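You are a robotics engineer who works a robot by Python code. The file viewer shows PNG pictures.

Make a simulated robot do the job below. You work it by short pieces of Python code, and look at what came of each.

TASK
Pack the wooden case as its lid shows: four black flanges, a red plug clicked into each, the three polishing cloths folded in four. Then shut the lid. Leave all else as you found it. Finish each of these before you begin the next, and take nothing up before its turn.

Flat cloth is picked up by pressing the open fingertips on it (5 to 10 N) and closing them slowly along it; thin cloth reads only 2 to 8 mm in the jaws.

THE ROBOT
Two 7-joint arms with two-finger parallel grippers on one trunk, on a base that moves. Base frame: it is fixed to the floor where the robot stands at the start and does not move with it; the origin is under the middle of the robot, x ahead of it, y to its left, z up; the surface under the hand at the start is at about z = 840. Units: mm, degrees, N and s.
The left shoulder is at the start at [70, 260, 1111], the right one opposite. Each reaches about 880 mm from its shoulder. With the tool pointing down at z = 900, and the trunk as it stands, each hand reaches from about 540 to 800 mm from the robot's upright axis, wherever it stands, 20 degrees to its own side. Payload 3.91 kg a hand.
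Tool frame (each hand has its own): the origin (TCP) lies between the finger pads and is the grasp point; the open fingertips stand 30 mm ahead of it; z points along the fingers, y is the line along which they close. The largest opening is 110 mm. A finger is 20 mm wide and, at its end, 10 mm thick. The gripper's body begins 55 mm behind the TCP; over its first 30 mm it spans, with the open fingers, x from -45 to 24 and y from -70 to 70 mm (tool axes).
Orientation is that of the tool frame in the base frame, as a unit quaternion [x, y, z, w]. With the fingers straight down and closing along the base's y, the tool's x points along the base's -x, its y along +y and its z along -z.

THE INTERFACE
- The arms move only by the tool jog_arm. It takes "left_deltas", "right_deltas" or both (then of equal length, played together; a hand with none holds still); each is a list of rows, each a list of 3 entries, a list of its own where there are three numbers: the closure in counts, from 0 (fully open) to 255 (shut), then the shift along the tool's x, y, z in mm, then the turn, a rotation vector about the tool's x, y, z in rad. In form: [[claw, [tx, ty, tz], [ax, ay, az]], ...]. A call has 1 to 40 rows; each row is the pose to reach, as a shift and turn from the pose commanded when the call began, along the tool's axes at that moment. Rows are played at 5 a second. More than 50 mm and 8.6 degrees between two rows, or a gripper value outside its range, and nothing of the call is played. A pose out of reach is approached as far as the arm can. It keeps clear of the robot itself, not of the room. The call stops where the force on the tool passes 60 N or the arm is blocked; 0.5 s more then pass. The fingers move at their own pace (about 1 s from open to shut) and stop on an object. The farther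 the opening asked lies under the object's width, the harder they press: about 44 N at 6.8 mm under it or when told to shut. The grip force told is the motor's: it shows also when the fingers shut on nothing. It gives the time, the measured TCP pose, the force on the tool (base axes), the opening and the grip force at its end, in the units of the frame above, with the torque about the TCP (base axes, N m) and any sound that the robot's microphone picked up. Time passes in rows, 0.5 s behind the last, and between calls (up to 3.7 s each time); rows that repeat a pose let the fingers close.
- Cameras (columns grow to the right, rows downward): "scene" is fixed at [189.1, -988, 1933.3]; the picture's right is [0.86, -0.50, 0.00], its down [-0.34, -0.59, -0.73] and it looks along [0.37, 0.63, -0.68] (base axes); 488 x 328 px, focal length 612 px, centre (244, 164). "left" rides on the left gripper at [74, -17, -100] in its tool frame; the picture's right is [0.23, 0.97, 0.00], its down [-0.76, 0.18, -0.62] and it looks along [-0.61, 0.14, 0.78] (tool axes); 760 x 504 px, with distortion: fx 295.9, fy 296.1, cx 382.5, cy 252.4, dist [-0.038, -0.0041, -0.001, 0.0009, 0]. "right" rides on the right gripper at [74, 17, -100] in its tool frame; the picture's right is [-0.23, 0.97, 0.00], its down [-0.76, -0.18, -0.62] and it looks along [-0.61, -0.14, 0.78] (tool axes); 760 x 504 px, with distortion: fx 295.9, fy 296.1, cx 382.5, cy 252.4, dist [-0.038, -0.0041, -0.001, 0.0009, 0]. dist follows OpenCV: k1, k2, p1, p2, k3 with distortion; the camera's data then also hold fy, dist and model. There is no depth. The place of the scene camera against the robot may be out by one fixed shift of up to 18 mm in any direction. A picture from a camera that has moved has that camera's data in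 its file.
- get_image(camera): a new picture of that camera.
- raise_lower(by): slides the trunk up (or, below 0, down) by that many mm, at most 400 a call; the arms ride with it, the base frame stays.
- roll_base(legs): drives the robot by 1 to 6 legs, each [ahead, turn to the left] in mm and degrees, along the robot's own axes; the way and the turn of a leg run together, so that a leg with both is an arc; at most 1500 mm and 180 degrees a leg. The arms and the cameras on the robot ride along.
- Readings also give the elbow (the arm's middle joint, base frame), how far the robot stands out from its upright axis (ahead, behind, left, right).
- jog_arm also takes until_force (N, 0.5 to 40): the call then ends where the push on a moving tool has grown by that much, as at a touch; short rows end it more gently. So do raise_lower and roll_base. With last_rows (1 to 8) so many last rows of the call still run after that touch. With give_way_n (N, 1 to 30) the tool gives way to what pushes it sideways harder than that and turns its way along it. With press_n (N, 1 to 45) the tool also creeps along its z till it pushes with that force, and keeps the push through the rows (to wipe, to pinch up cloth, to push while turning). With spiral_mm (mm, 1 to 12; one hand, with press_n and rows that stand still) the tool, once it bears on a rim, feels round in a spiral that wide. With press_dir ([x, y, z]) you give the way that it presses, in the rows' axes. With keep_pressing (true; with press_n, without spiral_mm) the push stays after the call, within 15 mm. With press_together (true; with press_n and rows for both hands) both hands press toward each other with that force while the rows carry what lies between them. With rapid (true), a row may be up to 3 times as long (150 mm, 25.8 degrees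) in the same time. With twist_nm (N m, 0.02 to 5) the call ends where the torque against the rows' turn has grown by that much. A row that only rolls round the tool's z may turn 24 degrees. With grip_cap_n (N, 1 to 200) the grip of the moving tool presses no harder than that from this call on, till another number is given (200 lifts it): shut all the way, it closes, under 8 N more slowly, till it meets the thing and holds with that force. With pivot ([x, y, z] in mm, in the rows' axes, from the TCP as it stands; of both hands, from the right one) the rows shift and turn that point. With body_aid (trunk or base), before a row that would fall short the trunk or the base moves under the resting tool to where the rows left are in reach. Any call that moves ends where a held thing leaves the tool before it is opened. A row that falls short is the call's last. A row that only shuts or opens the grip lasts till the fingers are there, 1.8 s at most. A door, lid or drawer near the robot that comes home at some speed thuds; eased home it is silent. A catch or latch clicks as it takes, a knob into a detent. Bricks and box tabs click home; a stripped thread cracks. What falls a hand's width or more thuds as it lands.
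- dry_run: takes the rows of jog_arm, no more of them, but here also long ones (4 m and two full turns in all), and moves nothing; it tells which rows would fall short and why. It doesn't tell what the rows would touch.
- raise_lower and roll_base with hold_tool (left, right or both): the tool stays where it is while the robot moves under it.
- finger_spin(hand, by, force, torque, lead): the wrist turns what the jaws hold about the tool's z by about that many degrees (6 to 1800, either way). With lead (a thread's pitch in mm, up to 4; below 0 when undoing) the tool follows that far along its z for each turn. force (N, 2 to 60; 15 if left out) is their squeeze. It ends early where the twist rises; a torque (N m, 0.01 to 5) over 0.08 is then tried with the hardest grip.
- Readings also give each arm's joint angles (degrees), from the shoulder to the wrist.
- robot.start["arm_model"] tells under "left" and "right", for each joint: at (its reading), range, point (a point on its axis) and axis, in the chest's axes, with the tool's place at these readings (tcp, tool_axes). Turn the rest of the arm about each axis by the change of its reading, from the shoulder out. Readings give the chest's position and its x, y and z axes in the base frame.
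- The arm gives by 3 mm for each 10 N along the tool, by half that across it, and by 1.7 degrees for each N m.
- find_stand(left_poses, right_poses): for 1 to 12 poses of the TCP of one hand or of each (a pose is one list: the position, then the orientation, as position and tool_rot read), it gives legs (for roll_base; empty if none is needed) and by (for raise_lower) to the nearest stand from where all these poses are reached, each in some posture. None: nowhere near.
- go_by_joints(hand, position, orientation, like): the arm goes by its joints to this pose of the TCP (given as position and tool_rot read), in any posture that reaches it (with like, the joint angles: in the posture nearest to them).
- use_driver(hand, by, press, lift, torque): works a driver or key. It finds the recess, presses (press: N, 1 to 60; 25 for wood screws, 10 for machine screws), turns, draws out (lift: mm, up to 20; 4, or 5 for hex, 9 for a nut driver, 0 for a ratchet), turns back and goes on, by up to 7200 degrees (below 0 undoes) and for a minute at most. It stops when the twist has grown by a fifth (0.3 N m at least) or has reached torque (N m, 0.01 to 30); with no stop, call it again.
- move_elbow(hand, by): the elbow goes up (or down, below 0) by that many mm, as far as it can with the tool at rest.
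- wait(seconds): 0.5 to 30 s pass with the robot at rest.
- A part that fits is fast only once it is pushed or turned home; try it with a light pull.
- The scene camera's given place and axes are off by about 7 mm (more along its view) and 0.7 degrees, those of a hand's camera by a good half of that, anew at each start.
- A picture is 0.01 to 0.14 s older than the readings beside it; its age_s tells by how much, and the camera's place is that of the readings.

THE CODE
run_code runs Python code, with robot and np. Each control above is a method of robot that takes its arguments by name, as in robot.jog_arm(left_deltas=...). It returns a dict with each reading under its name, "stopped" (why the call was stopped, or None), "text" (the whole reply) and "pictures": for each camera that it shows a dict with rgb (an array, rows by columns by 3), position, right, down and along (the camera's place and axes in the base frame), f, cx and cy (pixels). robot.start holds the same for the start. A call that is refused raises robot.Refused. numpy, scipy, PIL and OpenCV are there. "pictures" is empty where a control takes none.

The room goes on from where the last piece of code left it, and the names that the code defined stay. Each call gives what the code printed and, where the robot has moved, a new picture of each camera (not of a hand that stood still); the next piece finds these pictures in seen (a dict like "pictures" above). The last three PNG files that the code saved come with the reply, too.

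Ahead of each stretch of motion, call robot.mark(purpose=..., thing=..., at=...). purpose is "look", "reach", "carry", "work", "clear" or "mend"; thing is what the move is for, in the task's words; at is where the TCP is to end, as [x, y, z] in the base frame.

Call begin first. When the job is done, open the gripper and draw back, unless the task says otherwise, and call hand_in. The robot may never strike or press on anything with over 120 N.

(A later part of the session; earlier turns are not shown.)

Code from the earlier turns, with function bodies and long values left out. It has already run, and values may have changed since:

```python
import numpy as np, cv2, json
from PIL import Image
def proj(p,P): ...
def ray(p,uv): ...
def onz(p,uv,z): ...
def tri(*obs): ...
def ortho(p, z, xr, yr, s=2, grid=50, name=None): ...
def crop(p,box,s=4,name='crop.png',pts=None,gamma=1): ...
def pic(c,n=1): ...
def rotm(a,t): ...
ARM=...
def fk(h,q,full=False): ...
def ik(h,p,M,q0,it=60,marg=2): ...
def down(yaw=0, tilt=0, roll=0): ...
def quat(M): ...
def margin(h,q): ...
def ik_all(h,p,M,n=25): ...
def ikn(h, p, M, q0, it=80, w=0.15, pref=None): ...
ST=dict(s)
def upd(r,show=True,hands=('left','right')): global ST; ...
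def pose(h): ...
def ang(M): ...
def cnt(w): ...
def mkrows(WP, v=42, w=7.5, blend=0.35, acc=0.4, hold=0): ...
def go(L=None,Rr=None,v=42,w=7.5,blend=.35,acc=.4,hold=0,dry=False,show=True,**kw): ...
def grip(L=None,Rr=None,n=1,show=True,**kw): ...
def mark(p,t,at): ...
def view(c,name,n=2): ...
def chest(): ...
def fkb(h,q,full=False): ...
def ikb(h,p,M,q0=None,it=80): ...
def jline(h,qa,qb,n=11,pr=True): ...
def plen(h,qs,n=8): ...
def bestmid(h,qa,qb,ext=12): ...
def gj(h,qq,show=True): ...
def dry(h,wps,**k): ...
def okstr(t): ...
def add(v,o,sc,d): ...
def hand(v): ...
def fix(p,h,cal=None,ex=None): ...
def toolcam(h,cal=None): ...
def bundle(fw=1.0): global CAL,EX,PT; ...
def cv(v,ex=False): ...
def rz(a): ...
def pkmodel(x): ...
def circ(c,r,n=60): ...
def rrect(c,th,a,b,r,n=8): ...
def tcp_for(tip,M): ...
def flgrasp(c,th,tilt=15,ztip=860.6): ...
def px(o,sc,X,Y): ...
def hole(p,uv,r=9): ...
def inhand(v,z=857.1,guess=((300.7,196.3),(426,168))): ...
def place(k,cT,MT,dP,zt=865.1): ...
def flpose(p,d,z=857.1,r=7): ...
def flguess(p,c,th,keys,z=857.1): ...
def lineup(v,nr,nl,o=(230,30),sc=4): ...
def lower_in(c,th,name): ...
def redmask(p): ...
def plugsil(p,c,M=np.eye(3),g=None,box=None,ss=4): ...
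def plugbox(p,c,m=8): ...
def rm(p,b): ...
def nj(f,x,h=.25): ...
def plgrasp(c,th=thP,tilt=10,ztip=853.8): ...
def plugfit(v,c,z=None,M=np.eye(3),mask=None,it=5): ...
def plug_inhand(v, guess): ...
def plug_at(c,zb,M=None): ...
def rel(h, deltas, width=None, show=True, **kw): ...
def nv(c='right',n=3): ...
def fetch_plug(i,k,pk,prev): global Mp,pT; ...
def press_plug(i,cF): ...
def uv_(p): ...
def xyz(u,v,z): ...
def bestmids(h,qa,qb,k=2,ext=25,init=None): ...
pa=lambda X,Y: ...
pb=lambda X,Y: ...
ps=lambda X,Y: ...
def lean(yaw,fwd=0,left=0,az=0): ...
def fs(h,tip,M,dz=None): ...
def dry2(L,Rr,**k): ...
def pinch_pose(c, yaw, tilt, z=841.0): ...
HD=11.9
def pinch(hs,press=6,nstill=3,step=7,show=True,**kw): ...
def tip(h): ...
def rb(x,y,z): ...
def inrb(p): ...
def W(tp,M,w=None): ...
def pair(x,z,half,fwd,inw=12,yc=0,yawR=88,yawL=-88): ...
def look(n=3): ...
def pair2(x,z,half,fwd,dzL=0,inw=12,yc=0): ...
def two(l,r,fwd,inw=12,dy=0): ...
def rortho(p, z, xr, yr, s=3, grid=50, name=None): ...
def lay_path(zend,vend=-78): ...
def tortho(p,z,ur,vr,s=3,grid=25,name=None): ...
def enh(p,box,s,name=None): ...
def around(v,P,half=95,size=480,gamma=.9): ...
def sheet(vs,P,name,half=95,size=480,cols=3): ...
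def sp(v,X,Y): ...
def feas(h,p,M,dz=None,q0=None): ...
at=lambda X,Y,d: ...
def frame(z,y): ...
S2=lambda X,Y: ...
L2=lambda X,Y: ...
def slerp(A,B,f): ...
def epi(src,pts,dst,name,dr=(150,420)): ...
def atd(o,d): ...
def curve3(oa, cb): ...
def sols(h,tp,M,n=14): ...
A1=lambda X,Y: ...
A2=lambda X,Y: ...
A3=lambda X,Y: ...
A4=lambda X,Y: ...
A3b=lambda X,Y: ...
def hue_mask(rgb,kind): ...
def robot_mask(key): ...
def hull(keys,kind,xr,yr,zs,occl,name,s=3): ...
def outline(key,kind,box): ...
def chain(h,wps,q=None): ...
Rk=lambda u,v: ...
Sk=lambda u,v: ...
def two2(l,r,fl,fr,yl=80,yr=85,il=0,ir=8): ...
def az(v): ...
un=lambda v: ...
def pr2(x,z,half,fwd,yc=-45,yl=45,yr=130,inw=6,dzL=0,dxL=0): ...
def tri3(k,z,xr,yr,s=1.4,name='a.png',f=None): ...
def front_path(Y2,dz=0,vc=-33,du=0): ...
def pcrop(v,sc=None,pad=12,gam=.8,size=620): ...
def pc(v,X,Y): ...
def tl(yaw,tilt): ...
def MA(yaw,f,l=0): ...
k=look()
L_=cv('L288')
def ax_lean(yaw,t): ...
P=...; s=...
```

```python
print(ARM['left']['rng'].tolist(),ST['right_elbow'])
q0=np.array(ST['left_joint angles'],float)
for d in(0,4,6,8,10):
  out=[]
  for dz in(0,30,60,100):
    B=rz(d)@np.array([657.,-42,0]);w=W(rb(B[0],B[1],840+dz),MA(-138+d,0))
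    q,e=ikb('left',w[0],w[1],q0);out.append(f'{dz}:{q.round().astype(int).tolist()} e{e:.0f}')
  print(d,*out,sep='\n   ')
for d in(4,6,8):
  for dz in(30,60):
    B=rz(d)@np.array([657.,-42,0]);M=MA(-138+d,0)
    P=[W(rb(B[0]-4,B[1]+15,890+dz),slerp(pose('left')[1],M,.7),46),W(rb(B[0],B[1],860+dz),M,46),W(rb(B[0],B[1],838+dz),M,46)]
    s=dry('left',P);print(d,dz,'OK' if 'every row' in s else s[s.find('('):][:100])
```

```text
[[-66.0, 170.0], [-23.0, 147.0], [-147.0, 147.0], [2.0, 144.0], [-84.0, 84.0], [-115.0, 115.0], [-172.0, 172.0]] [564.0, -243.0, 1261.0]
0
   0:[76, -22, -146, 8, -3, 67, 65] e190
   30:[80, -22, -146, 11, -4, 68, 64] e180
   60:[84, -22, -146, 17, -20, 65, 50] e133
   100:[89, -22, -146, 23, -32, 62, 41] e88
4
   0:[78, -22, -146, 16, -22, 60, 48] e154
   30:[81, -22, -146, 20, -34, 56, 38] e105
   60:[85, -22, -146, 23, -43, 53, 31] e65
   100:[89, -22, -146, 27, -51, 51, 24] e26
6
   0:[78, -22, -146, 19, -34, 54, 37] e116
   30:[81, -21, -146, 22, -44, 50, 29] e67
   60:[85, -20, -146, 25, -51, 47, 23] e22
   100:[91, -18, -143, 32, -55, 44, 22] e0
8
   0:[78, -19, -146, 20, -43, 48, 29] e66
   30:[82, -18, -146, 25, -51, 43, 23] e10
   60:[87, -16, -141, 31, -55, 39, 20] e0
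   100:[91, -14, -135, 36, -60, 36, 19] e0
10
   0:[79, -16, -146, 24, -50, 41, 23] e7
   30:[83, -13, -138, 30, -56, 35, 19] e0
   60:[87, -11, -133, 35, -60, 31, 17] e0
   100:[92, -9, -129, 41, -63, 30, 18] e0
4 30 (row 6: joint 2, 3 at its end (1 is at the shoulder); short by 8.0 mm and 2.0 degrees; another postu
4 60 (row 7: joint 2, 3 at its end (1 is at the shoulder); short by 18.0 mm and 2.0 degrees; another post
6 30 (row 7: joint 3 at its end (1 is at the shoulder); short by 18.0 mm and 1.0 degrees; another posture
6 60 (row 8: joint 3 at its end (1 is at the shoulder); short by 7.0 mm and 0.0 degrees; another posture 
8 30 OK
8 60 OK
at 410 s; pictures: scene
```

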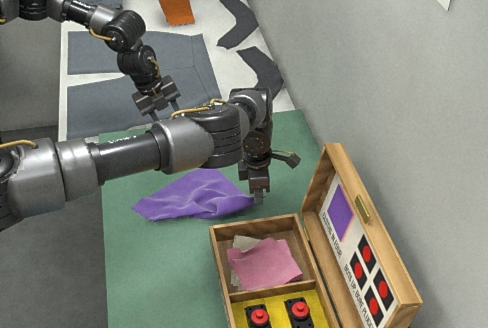

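```python
for d in(0,):
  for dz in(100,150,200,250):
    B=rz(d)@np.array([657.,-42,0]);M=MA(-138+d,0);w=W(rb(B[0],B[1],840+dz),M)
    q,e=ikb('left',w[0],w[1],q0)
    P=[W(rb(635,70,930+dz),pose('left')[1],46),W(rb(B[0]-4,B[1]+15,890+dz),slerp(pose('left')[1],M,.7),46),W(rb(B[0],B[1],860+dz),M,46),W(rb(B[0],B[1],838+dz),M,46)]
    s=dry('left',P);print(d,dz,q.round().astype(int).tolist(),round(e),'OK' if 'every row' in s else s[s.find('('):][:130])
    print('    right',dry('right',[W(tip('right')+[0,0,dz],pose('right')[1])])[:100])
```

```text
0 100 [89, -22, -146, 23, -32, 62, 41] 88 (row 9: joint 2, 3 at its end (1 is at the shoulder); short by 13.0 mm and 4.0 degrees; another posture of the arm reaches the las
    right [5] every row is in reach
0 150 [96, -22, -146, 27, -40, 61, 34] 57 (row 10: joint 2, 3 at its end (1 is at the shoulder); short by 9.0 mm and 3.0 degrees; another posture of the arm reaches the las
    right [7] every row is in reach
0 200 [102, -22, -146, 31, -43, 63, 33] 45 (row 11: joint 2, 3 at its end (1 is at the shoulder); short by 8.0 mm and 2.0 degrees; another posture of the arm reaches the las
    right [8] every row is in reach
0 250 [108, -22, -146, 33, -42, 67, 34] 47 (row 12: the arm would meet the robot's body; short by 19.0 mm and 6.0 degrees; another posture of the arm reaches the last pose; 
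    right [9] every row is in reach
at 410 s; pictures: scene
```

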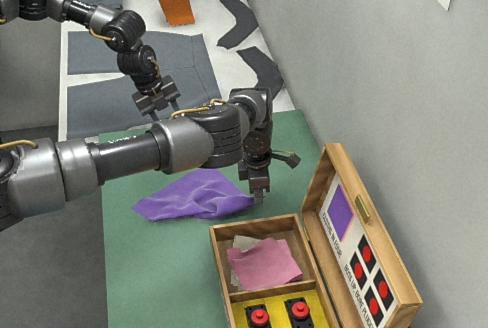

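```python
for d in(9,10,11,12):
    B=rz(d)@np.array([657.,-42,0]);M=MA(-138+d,0)
    P=[W(rb(B[0]-6,B[1],890),slerp(pose('left')[1],M,.7),46),W(rb(B[0],B[1],860),M,46),W(rb(B[0],B[1],838),M,46)]
    s=dry('left',P);print(d,B.round(),'OK' if 'every row' in s else s[s.find('('):][:100])
    Cc=rz(d)@inrb(tip('right'));print('   right',Cc.round(),dry('right',[W(rb(*Cc),rz(d)@pose('right')[1])])[:120])
```

```text
9 [655.  61.   0.] (row 6: joint 3 at its end (1 is at the shoulder); short by 4.0 mm and 0.0 degrees; another posture 
   right [ 681. -142.  879.] [6] every row is in reach
10 [654.  73.   0.] OK
   right [ 684. -130.  879.] [6] every row is in reach
11 [653.  84.   0.] OK
   right [ 686. -118.  879.] [6] every row is in reach
12 [651.  96.   0.] OK
   right [ 688. -106.  879.] [6] every row is in reach
at 410 s; pictures: scene
```

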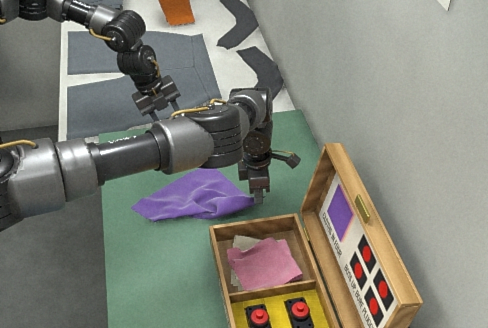

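```python
Bw=rb(670.1,-30.2,842);HD0=HD;tR0=tip('right').copy()
mark('reach','purple polishing cloth',Bw+[0,0,110])
upd(robot.roll_base(legs=[[0,-11]],hold_tool='right'))
c_,A_=chest();HD=float(np.degrees(np.arctan2(A_[1,0],A_[0,0])));print(HD,tip('right')-tR0,inrb(Bw),inrb(tip('left')))
k=look()
tri3([k[0],k[2]],842,(400,760),(-160,180),2.4,'a.png')
```

```text
t 412.8 stopped: None [] chest [65.6, 6.7, 1310.0]
  left [691.6, 91.5, 958.3] ypr [-109.9, 6.6, 18.1] F [0.1, -0.2, 0.1] T [0.0, 0.03, 0.01] w 46.4 g 0.0 q [87, 14, -106, 78, -55, -8, 43]
  right [751.4, -102.0, 909.4] ypr [153.7, -3.2, -2.3] F [0.2, -0.1, 0.4] T [0.0, 0.03, 0.02] w 2.4 g 43.9 q [81, -10, -131, 22, -60, 30, -19]
0.773523381803979 [ 0.59 -1.08  0.11] [662.98  99.72 842.  ] [634.66  70.01 929.97]
['L291', 'R292', 'S293']
at 413 s; pictures: scene, left, a.png
```

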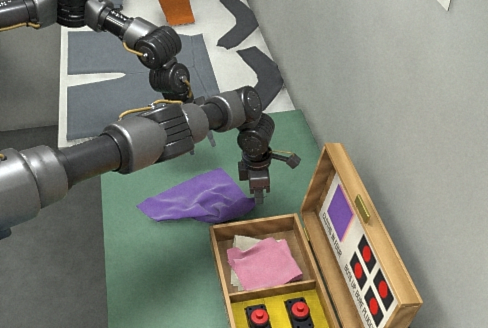

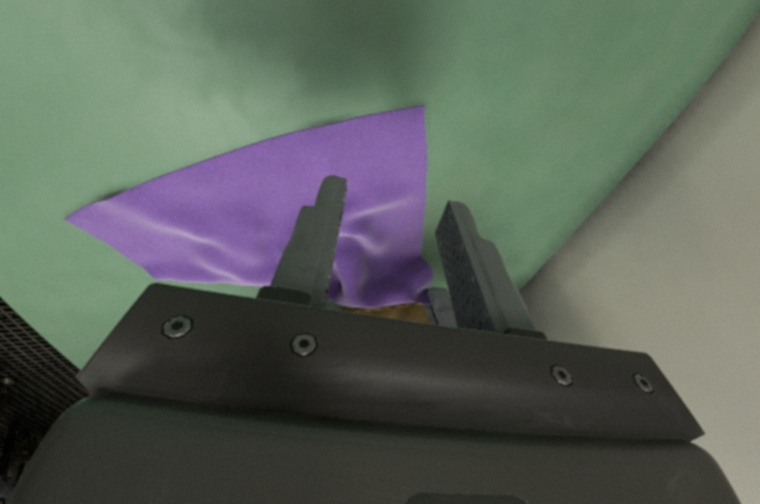

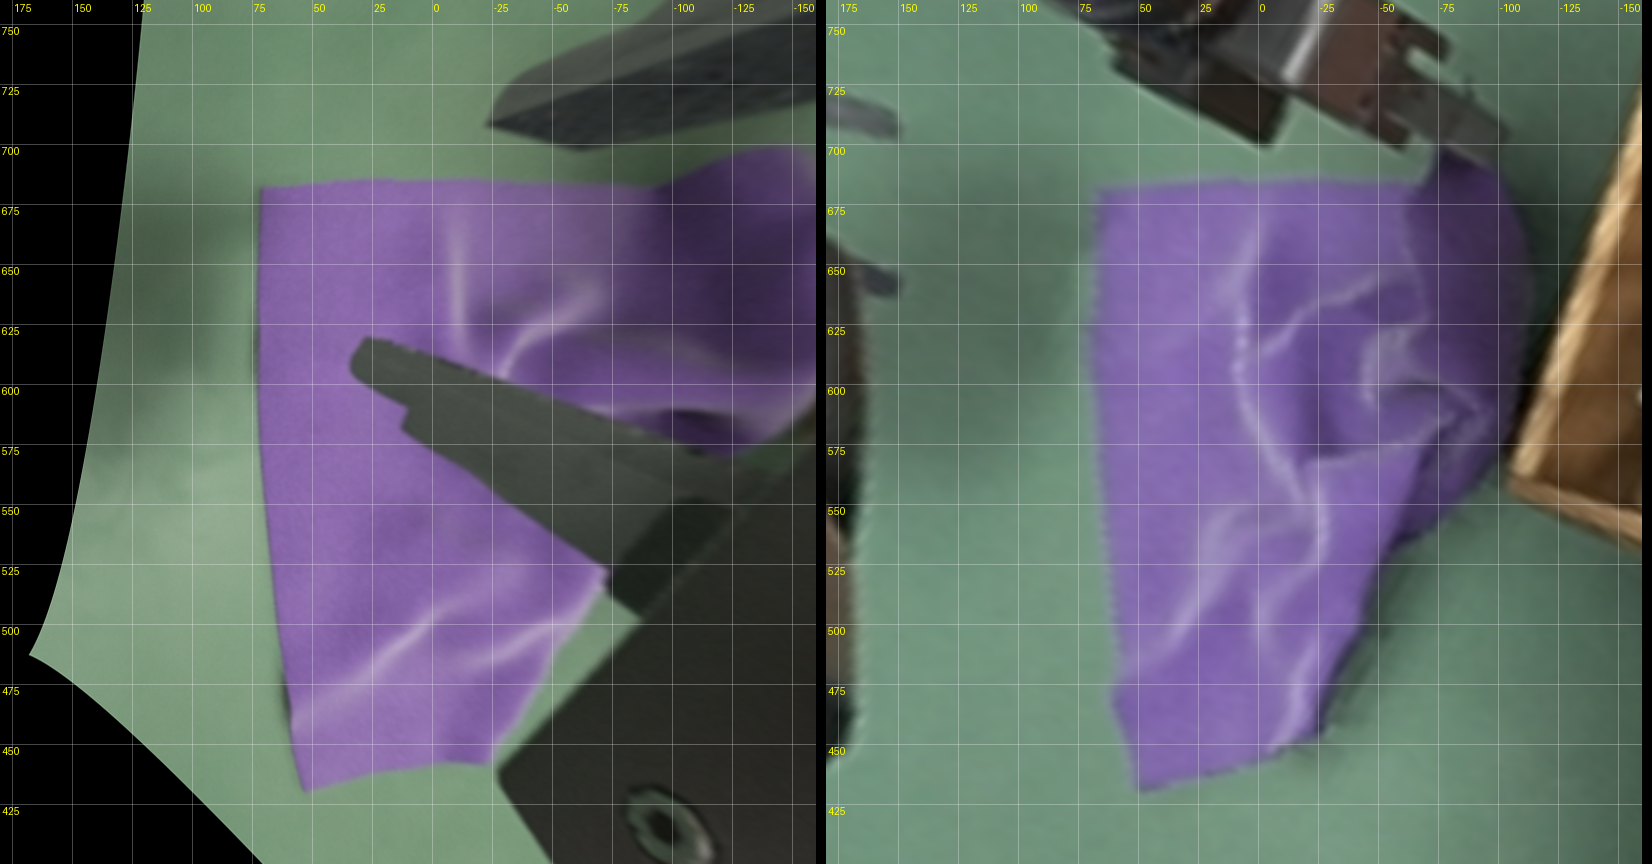

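```python
L_=cv('L291')
for n,uv in(('B',(424,106)),('hem1',(330,123.5)),('hem4',(427,180)),('A',(65,217))): print(n,inrb(np.ravel(onz(L_,uv,842))).round(1))
crop(L_,(380,85,450,145),10,'a.png')
for dz in(0,20,40,50,60):
    B=np.array([669.3,58.8]);M=MA(-135,0)
    P=[W(rb(634.7,70,930),pose('left')[1],46),W(rb(B[0]-8,B[1]+3,875+dz),slerp(pose('left')[1],M,.8),46),W(rb(B[0],B[1],850+dz),M,46),W(rb(B[0],B[1],838+dz),M,46)]
    s=dry('left',P);print(dz,'OK' if 'every row' in s else s[s.find('('):][:100])
```

```text
B [682.2  70.4 842. ]
hem1 [617.3  72.5 842. ]
hem4 [686.4   7.2 842. ]
A [431.8  54.4 842. ]
0 OK
20 OK
40 OK
50 OK
60 (row 8: joint 3 at its end (1 is at the shoulder); short by 6.0 mm and 0.0 degrees; another posture
at 413 s; pictures: scene, a.png
```

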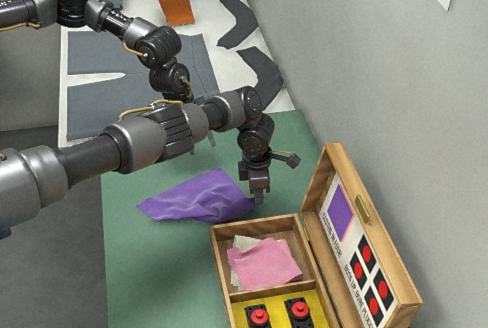

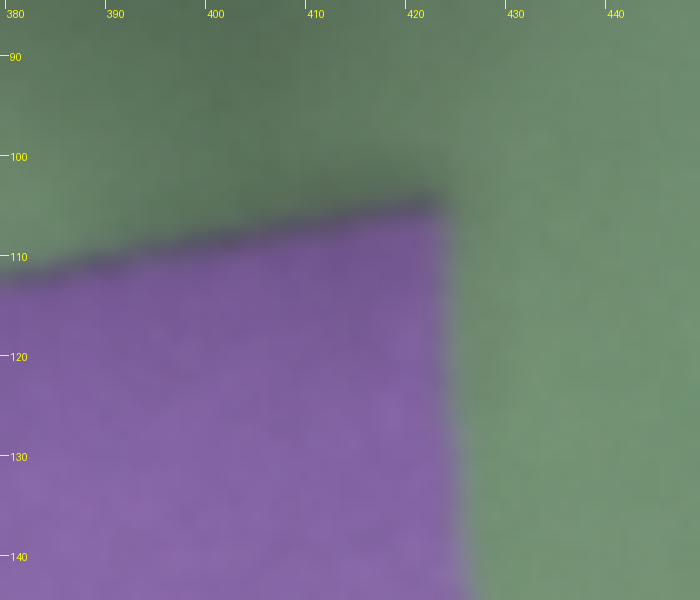

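```python
B=np.array([682.,70.6])+18*np.array([np.cos(np.radians(-134)),np.sin(np.radians(-134))]);M=MA(-134,0)
w=W(rb(B[0],B[1],840),M);print(ikb('left',w[0],w[1],np.array(ST['left_joint angles'],float)))
for t in(0,-4,-8):
    M2=down(-134+HD,t);w=W(rb(B[0],B[1],840),M2);print(t,ikb('left',w[0],w[1],np.array(ST['left_joint angles'],float)))
for yaw,t in((-134,0),(-142,-6),(-140,-8)):
  M=down(yaw+HD,t)
  P=[W(rb(B[0]-8,B[1]+3,875),slerp(pose('left')[1],M,.8),46),W(rb(B[0],B[1],849),M,46)]
  print(yaw,t,dry('left',P,v=24)[:120],dry('left',P+[W(rb(B[0],B[1],838),M,46)],v=24)[:120])
```

```text
(array([  78.05,  -18.81, -146.  ,   18.78,  -33.59,   54.44,   32.91]), np.float64(115.90372230578762))
0 (array([  78.05,  -18.81, -146.  ,   18.78,  -33.59,   54.44,   32.91]), np.float64(115.90372230578677))
-4 (array([  77.96,  -20.17, -146.  ,   19.72,  -40.21,   48.53,   28.82]), np.float64(99.82452300808814))
-8 (array([  77.48,  -21.45, -146.  ,   19.94,  -45.54,   42.78,   25.77]), np.float64(84.67841948196426))
-134 0 [7] every row is in reach [8] every row is in reach
-142 -6 [8] every row is in reach [9] every row is in reach
-140 -8 [8] every row is in reach [9] every row is in reach
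at 413 s; pictures: scene
```

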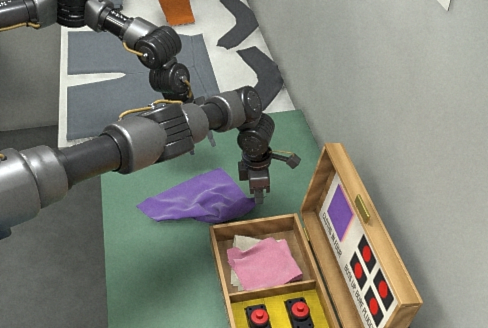

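```python
M=down(-136+HD,-2)
P=[W(rb(B[0]-8,B[1]+3,875),slerp(pose('left')[1],M,.8),46),W(rb(B[0],B[1],848),M,46)]
s=dry('left',P+[W(rb(B[0],B[1],838),M,46)],v=24);assert 'every row' in s,s
mark('reach','purple polishing cloth',P[-1][0])
go(L=P,v=24);print(inrb(tip('left')))
k=look()
tri3([k[0],k[2]],842,(400,760),(-160,180),2.4,'a.png')
```

```text
t 416.5 stopped: None ["left joints allow a turn about the tool's z of: [90.0, -250.0]"] chest [65.5, 6.6, 1310.1]
  left [733.4, 73.0, 877.8] ypr [-135.4, -2.2, -0.1] F [0.3, -0.1, 0.0] T [-0.01, 0.06, 0.01] w 46.4 g 0.1 q [67, -13, -23, 7, -40, -68, -77]
[669.53  57.93 847.82]
['L294', 'R295', 'S296']
at 417 s; pictures: scene, left, a.png
```

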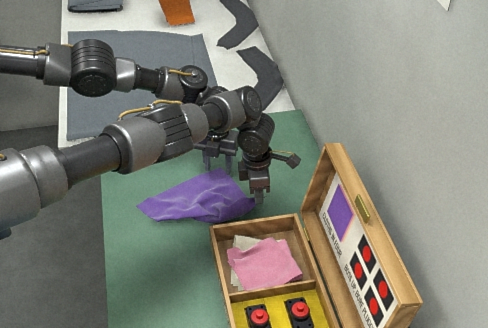

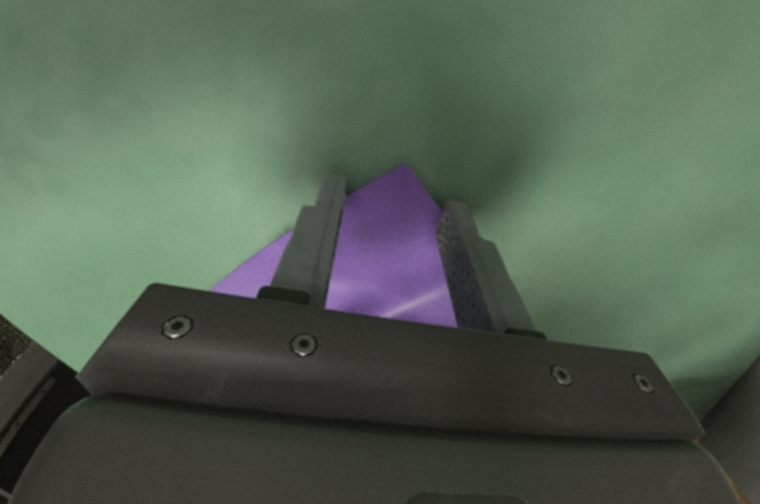

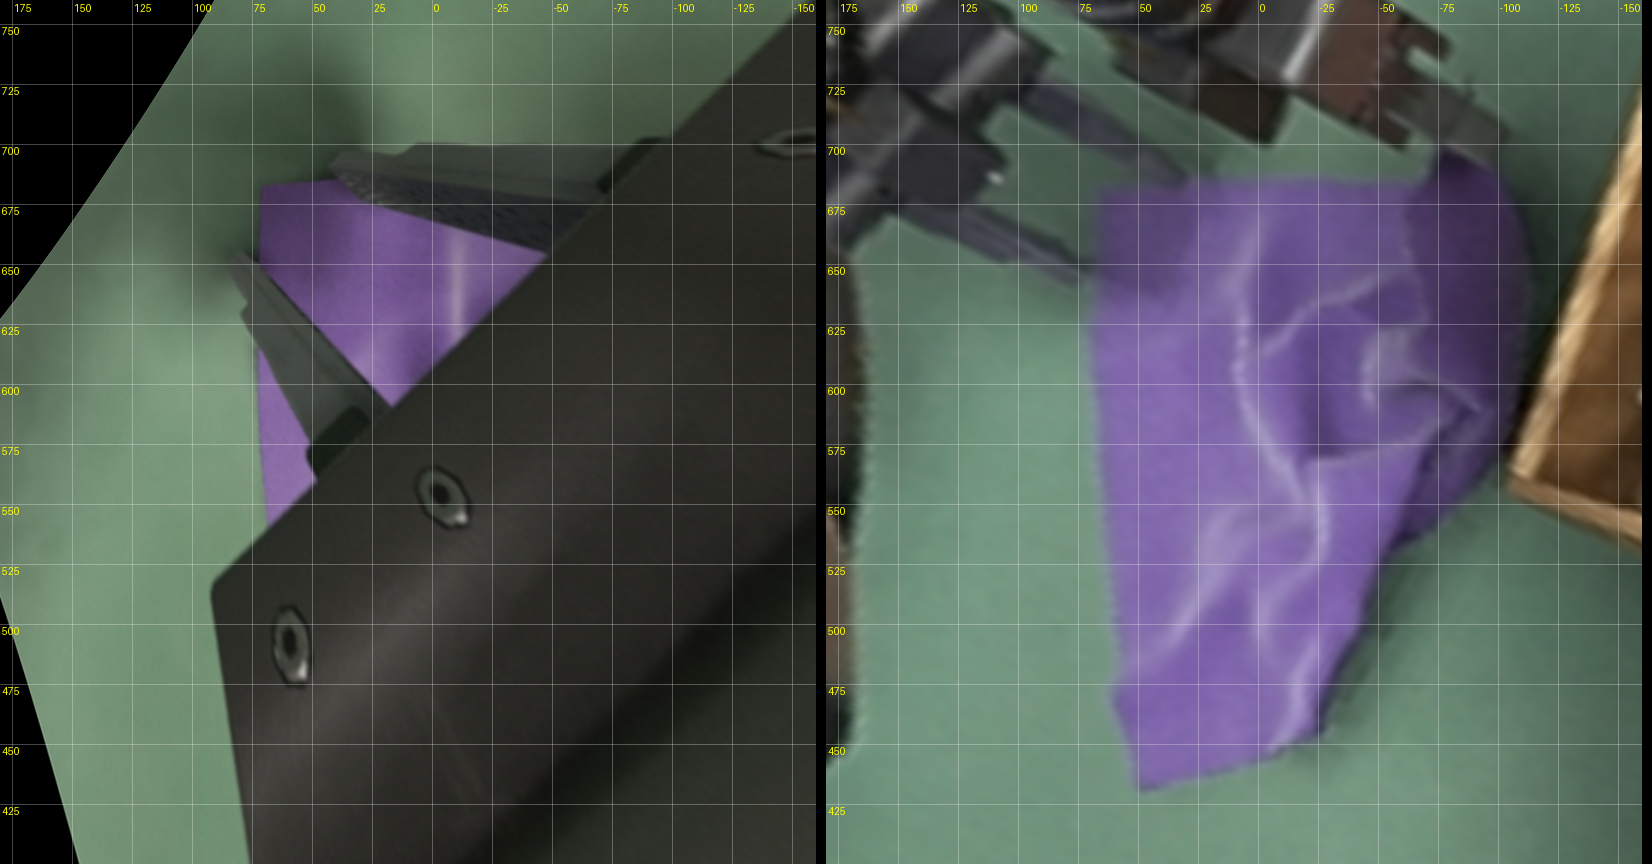

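```python
pinch(['left'],6,4);print(inrb(tip('left')),inrb(tip('right')))
k=look()
tri3([k[0],k[2]],842,(400,760),(-160,180),2.4,'a.png')
```

```text
t 419.7 stopped: None ["left joints allow a turn about the tool's z of: [90.0, -250.0]"] chest [64.8, 6.6, 1310.1]
  left [734.0, 72.8, 871.6] ypr [-135.2, -2.1, 0.3] F [0.3, 0.4, 6.4] T [-0.06, 0.08, 0.03] w 2.4 g 44.3 q [66, -13, -22, 8, -37, -68, -80]
[670.96  57.5  841.62] [ 686.83 -117.62  879.68]
['L297', 'R298', 'S299']
at 421 s; pictures: scene, left, a.png
```

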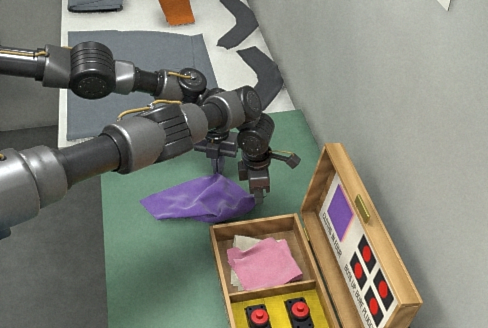

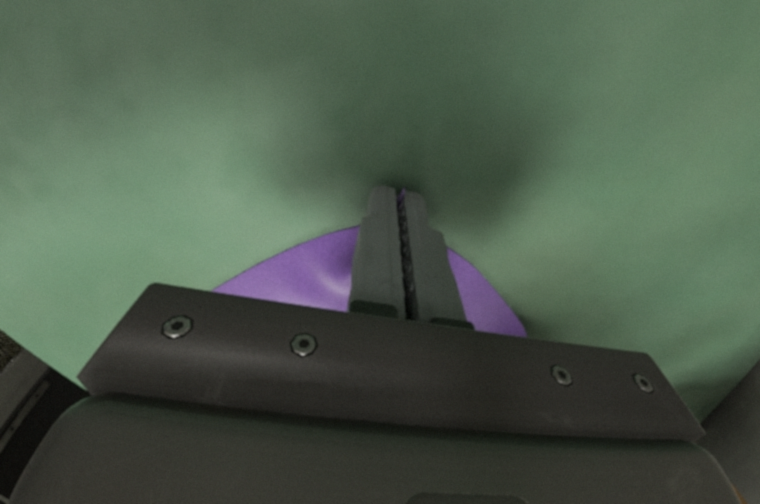

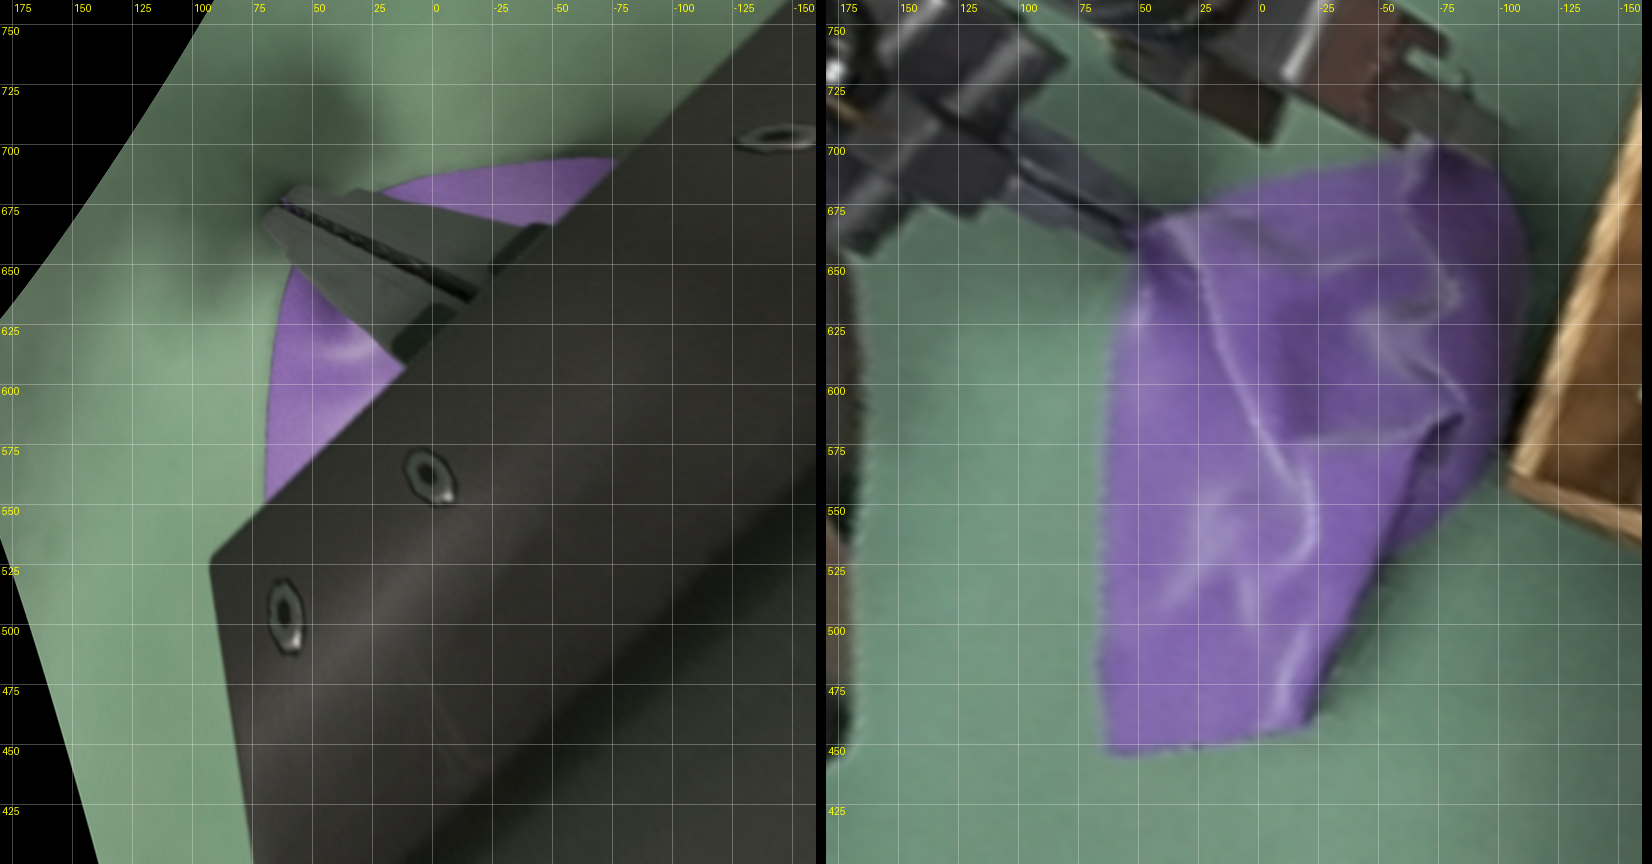

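```python
def seq(L):
    return [w[0] for w in L],[w[1] for w in L]
for yl in(-135,-120,-105):
  for inw in(6,12):
    def p3(x,z,half,fwd,yc=-45,**k): return pr2(x,z,half,fwd,yc=yc,yl=yl,yr=132,inw=inw,**k)
    lift=[p3(672,900,98,6,yc=-25),p3(662,960,106,24,yc=-25),p3(655,1018,108,45,yc=-30)]
    fold=[p3(668,985,109,45),p3(572,922,109,36),p3(480,853,109,28),p3(517,842,109,22),p3(562,805,110,13),p3(595,768,110,4)]
    print(yl,inw,dry2(*seq(lift+fold))[:420]);print()
```

```text
-135 6 [21] every row is in reach

-135 12 [21] every row is in reach

-120 6 [21] every row is in reach

-120 12 [21] every row is in reach

-105 6 [22] every row is in reach

-105 12 [23] left hand would fall short: row 20, 21, 22, 23 (row 20: the arm would meet the robot's body; short by 40.0 mm and 6.0 degrees; another posture of the arm reaches the last pose; with body_aid the robot looks for a place from which the rows are in reach)
at 421 s; pictures: scene
```

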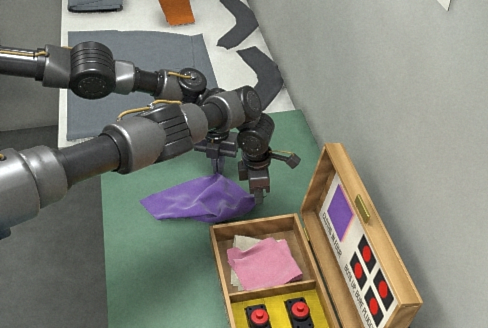

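```python
def p3(x,z,half,fwd,yc=-45,**k): return pr2(x,z,half,fwd,yc=yc,yl=-132,yr=132,inw=k.pop('inw',6),**k)
lift=[p3(674,900,98,6,yc=-25),p3(662,960,106,24,yc=-25),p3(655,1018,108,45,yc=-35)]
s=dry2(*seq(lift));assert 'every row' in s,s
mark('work','purple polishing cloth',lift[-1][1][0]+[0,0,100])
L3,R3=seq(lift);go(L=L3,Rr=R3,v=26,w=6)
upd(robot.raise_lower(by=100))
k=look()
a=enh(cv(k[2]),(100,60,330,260),4);im=Image.new('RGB',(920,800));im.paste(a,(0,0));im.save('a.png')
```

```text
t 423.9 stopped: None ["left joints allow a turn about the tool's z of: [140.0, -340.0]", "right joints allow a turn about the tool's z of: [170.0, -210.0]"] chest [65.4, 6.3, 1310.0]
  left [697.2, 88.7, 1036.9] ypr [-125.4, -24.5, 39.1] F [0.0, -8.4, 0.1] T [-0.18, 0.07, -0.15] w 2.2 g 44.7 q [37, -2, -17, 98, -67, -87, -48]
  right [700.8, -128.0, 1040.8] ypr [126.6, -24.0, -39.6] F [0.4, 8.8, -1.1] T [0.16, -0.02, 0.07] w 2.4 g 44.2 q [87, 28, -99, 104, -57, -46, 20]
t 425.6 stopped: None [] chest [66.4, 6.7, 1410.4]
  left [697.6, 88.9, 1136.2] ypr [-125.4, -24.5, 39.0] F [0.2, -7.7, 0.1] T [-0.16, 0.08, -0.15] w 2.2 g 44.0 q [37, -1, -18, 98, -67, -87, -48]
  right [701.1, -127.3, 1140.0] ypr [126.6, -24.0, -39.4] F [0.3, 8.1, -1.2] T [0.15, -0.05, 0.08] w 2.4 g 44.0 q [87, 28, -99, 104, -57, -46, 20]
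['L300', 'R301', 'S302']
at 427 s; pictures: scene, right, left, a.png
```

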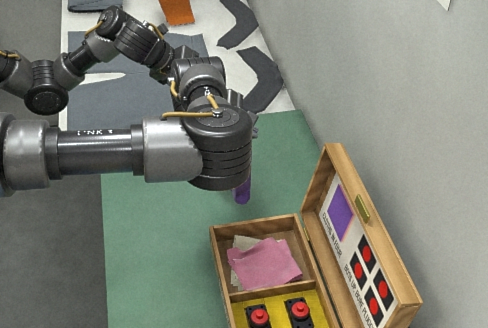

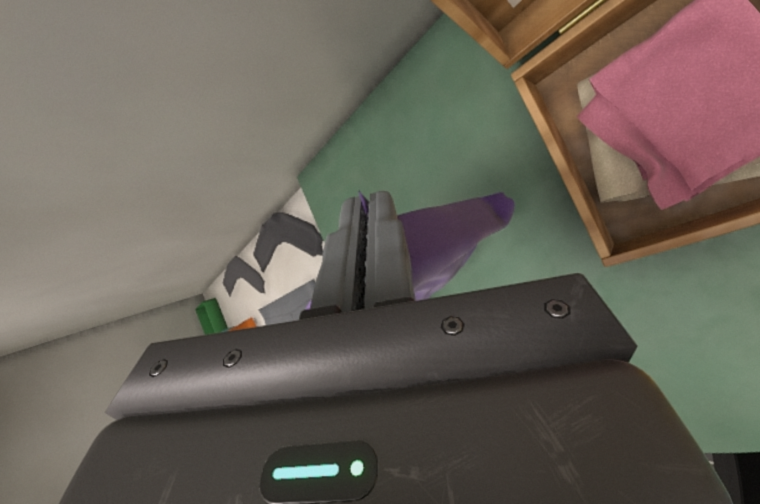

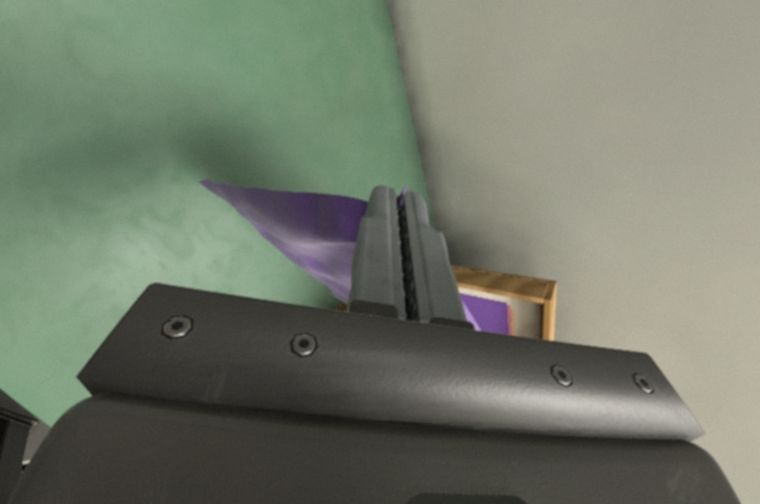

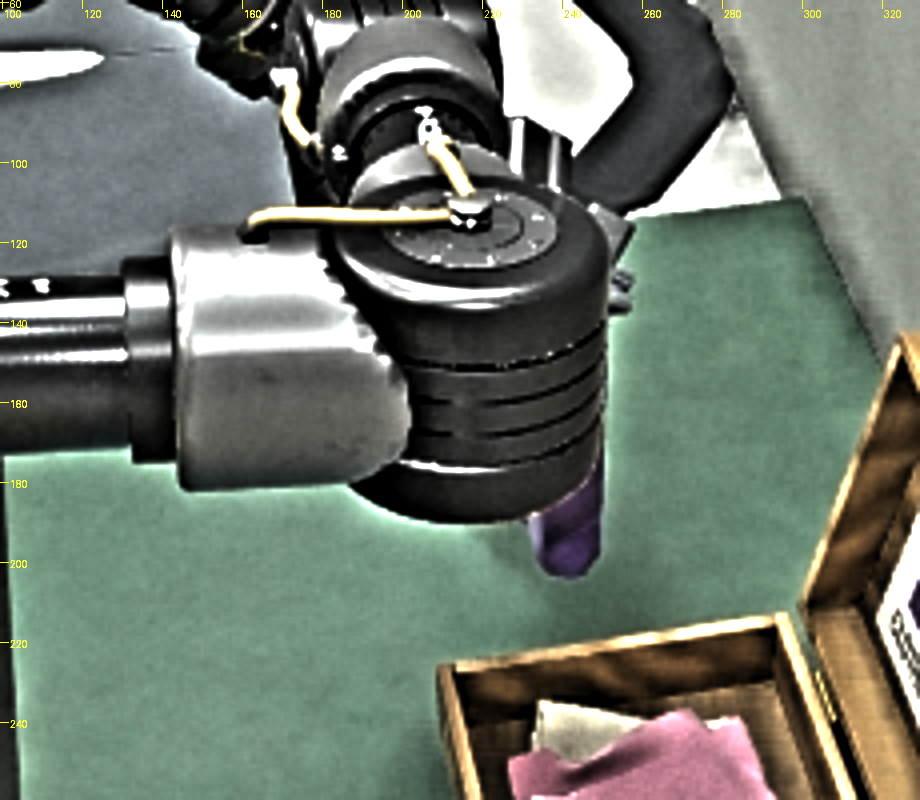

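```python
a=crop(cv('R301'),(380,170,540,310),6,None,gamma=.7);b=crop(cv('L300'),(190,165,390,320),5,None,gamma=.7);c=crop(cv('S302'),(220,165,265,215),12,None,gamma=.6)
im=Image.new('RGB',(1970,1450));im.paste(a,(0,0));im.paste(b,(970,0));im.paste(c,(0,845));im.save('a.png')
print(inrb(tri((cv('R301'),(510,208)),(cv('S302'),(243-1,203-2)))[0]),tri((cv('R301'),(510,208)),(cv('S302'),(243-1,203-2)))[1])
```

```text
[ 635.56 -120.35  900.15] [1.7, 1.7]
at 427 s; pictures: a.png
```

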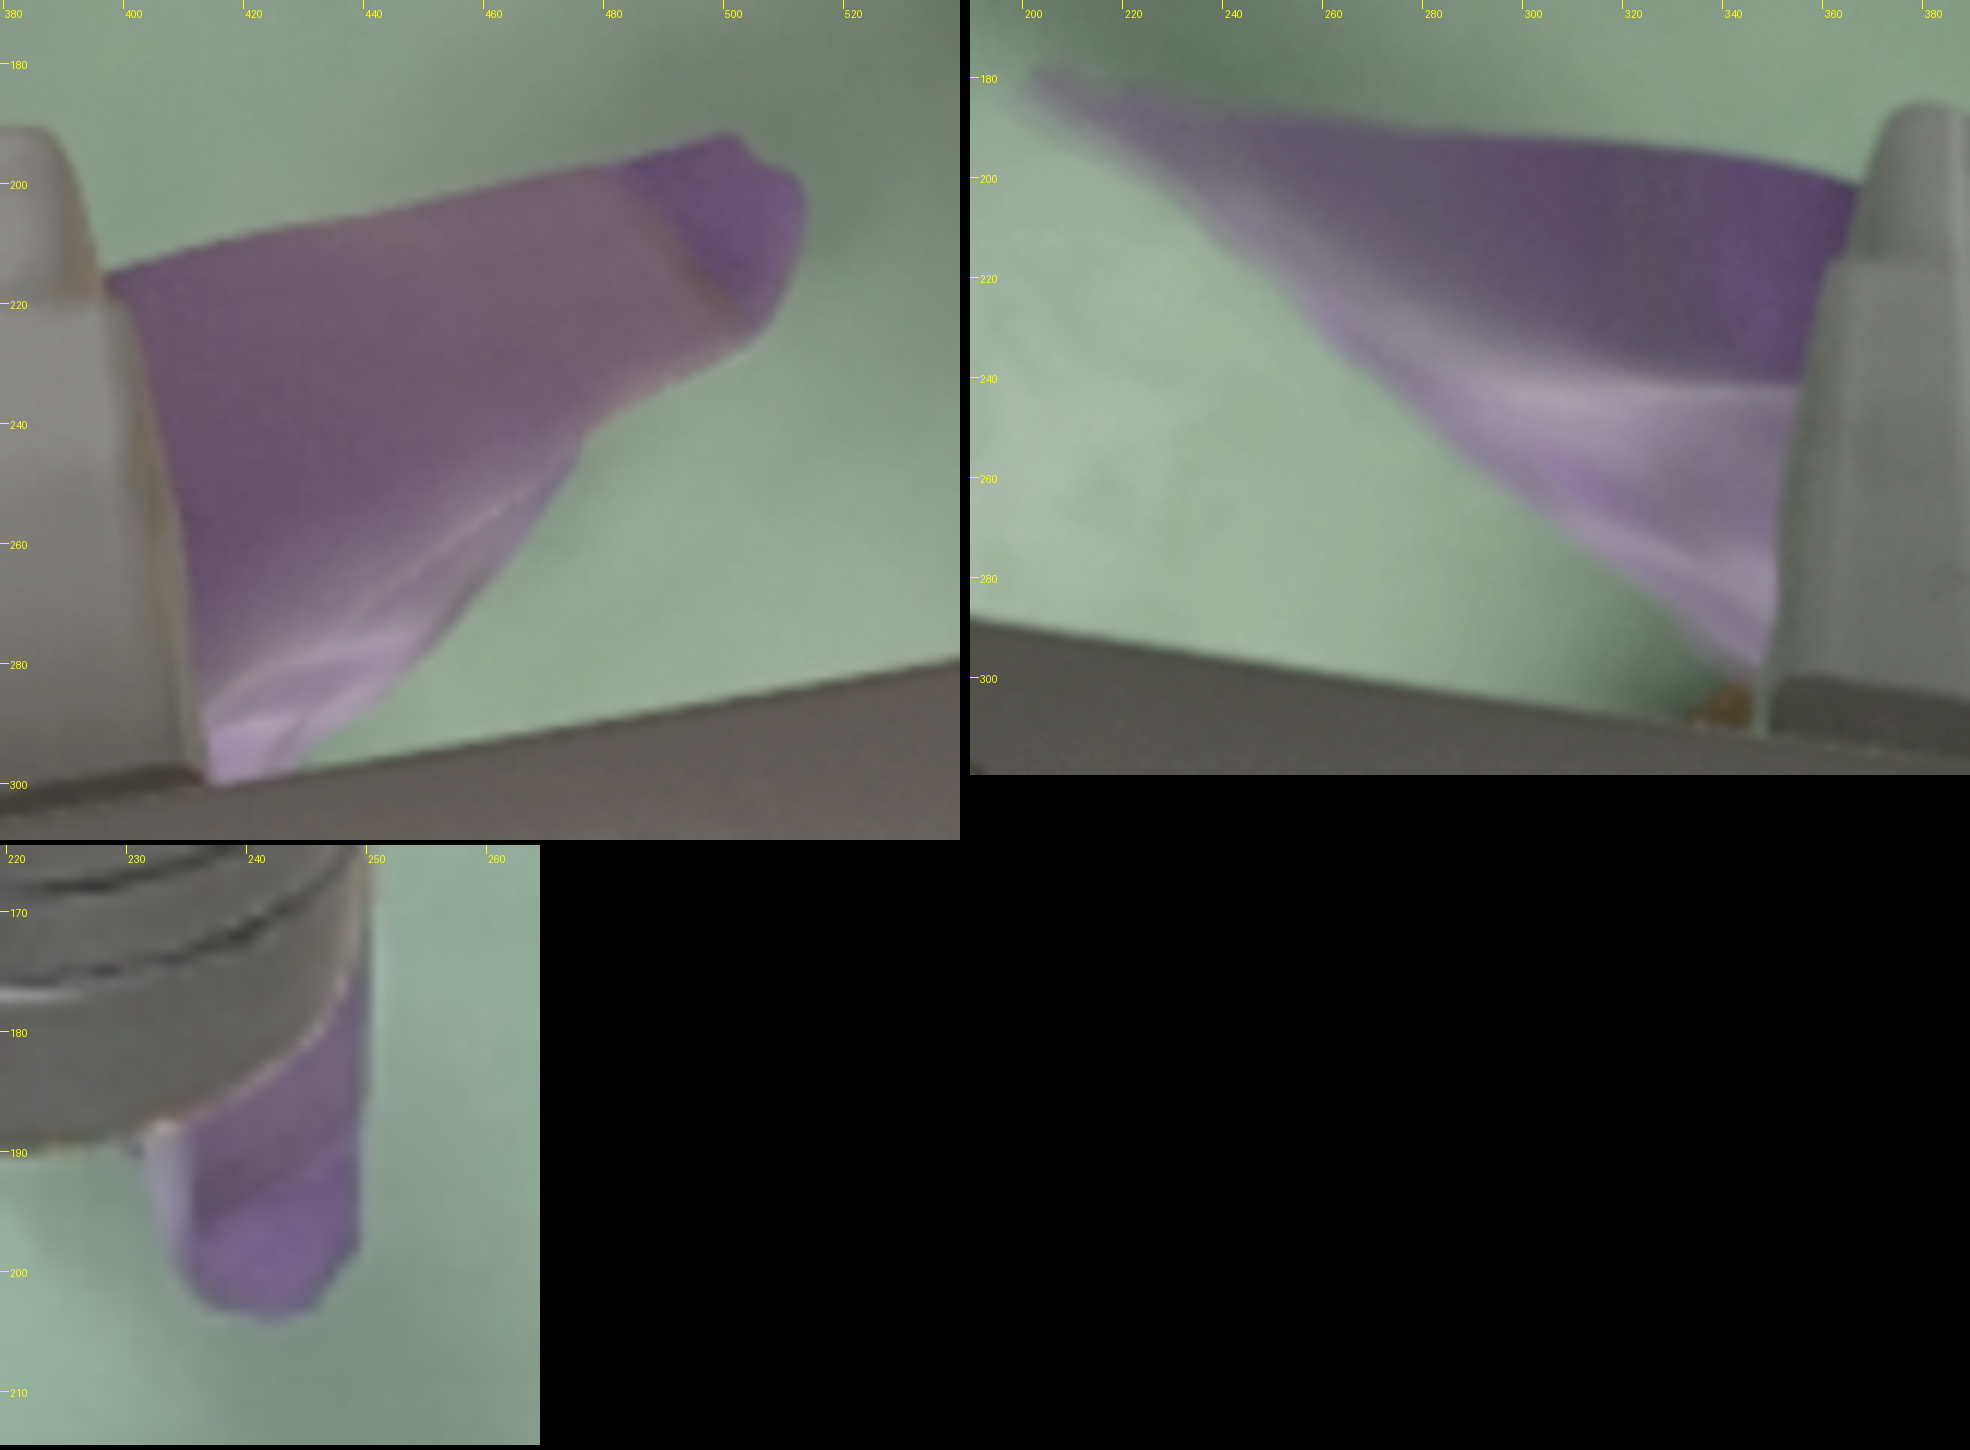

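```python
R_,S_,L_=cv('R301'),cv('S302'),cv('L300')
print(inrb(tip('right')),proj(S_,tip('right')),inrb(R_['position']))
for n,a,b in(('far',(502,192),(249.5,198)),('bot',(513,205),(244,204)),('near',(505,227),(235,201)),('facet1',(481,197),(249.5,190)),('facet2',(503,224),(236,196))):
    r=tri((R_,a),(S_,(b[0]-1,b[1]-2)));print(n,inrb(r[0]).round(),r[1])
for z in(880,890,900): print('A',z,inrb(np.ravel(onz(L_,(201,180),z))).round(), 'far',inrb(np.ravel(onz(R_,(502,192),z))).round())
for uv,z in(((397,215),1060),((397,215),1040),((440,205),1000),((440,205),980)): print(uv,z,inrb(np.ravel(onz(R_,uv,z))).round())
```

```text
[ 653.74 -139.3  1118.83] [252.81 131.4 ] [ 589.4  -224.89 1228.11]
far [ 649. -131.  919.] [0.0, 0.0]
bot [ 636. -125.  901.] [1.7, 1.7]
near [ 625. -101.  896.] [1.8, 1.8]
facet1 [ 659. -115.  926.] [0.3, 0.3]
facet2 [ 625. -109.  919.] [0.2, 0.2]
A 880 [622.  97. 880.] far [ 656. -119.  880.]
A 890 [621.  99. 890.] far [ 655. -122.  890.]
A 900 [620. 100. 900.] far [ 653. -125.  900.]
(397, 215) 1060 [ 665. -111. 1060.]
(397, 215) 1040 [ 674.  -97. 1040.]
(440, 205) 1000 [ 664. -111. 1000.]
(440, 205) 980 [ 671. -101.  980.]
at 427 s; pictures: none, as the robot has not moved
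```

```python
mark('carry','purple polishing cloth',rz(11)@(pose('right')[0]-[65,6.7,0])+[65,6.7,0])
upd(robot.roll_base(legs=[[0,11]]))
c_,A_=chest();HD=float(np.degrees(np.arctan2(A_[1,0],A_[0,0])));print(HD,inrb(tip('left')),inrb(tip('right')))
F1=[p3(668,1085,106,45),p3(572,1022,106,36),p3(480,953,106,28)]
F2=[p3(517,942,106,22),p3(562,905,106,13),p3(595,868,106,4)]
s=dry2(*seq(F1+F2));print(s)
k=look()
a=crop(cv(k[1]),(380,170,540,310),5,None,gamma=.7);b=crop(cv(k[0]),(190,165,390,320),4,None,gamma=.7)
im=Image.new('RGB',(1610,700));im.paste(a,(0,0));im.paste(b,(810,0));im.save('a.png')
```

```text
t 428.9 stopped: None [] chest [65.6, 5.6, 1410.5]
  left [670.4, 205.9, 1137.1] ypr [-114.2, -24.4, 39.3] F [1.7, -7.9, -0.5] T [-0.18, -0.05, -0.2] w 2.2 g 44.6 q [37, -1, -18, 98, -67, -87, -48]
  right [714.5, -6.1, 1141.1] ypr [137.3, -24.0, -39.7] F [-1.4, 7.8, -1.6] T [0.24, -0.05, 0.11] w 2.4 g 44.0 q [87, 28, -99, 104, -57, -46, 20]
11.666151276600418 [ 653.83   70.49 1115.97] [ 654.16 -139.14 1120.  ]
[13] every row is in reach
['L303', 'R304', 'S305']
at 432 s; pictures: scene, right, left, a.png
```

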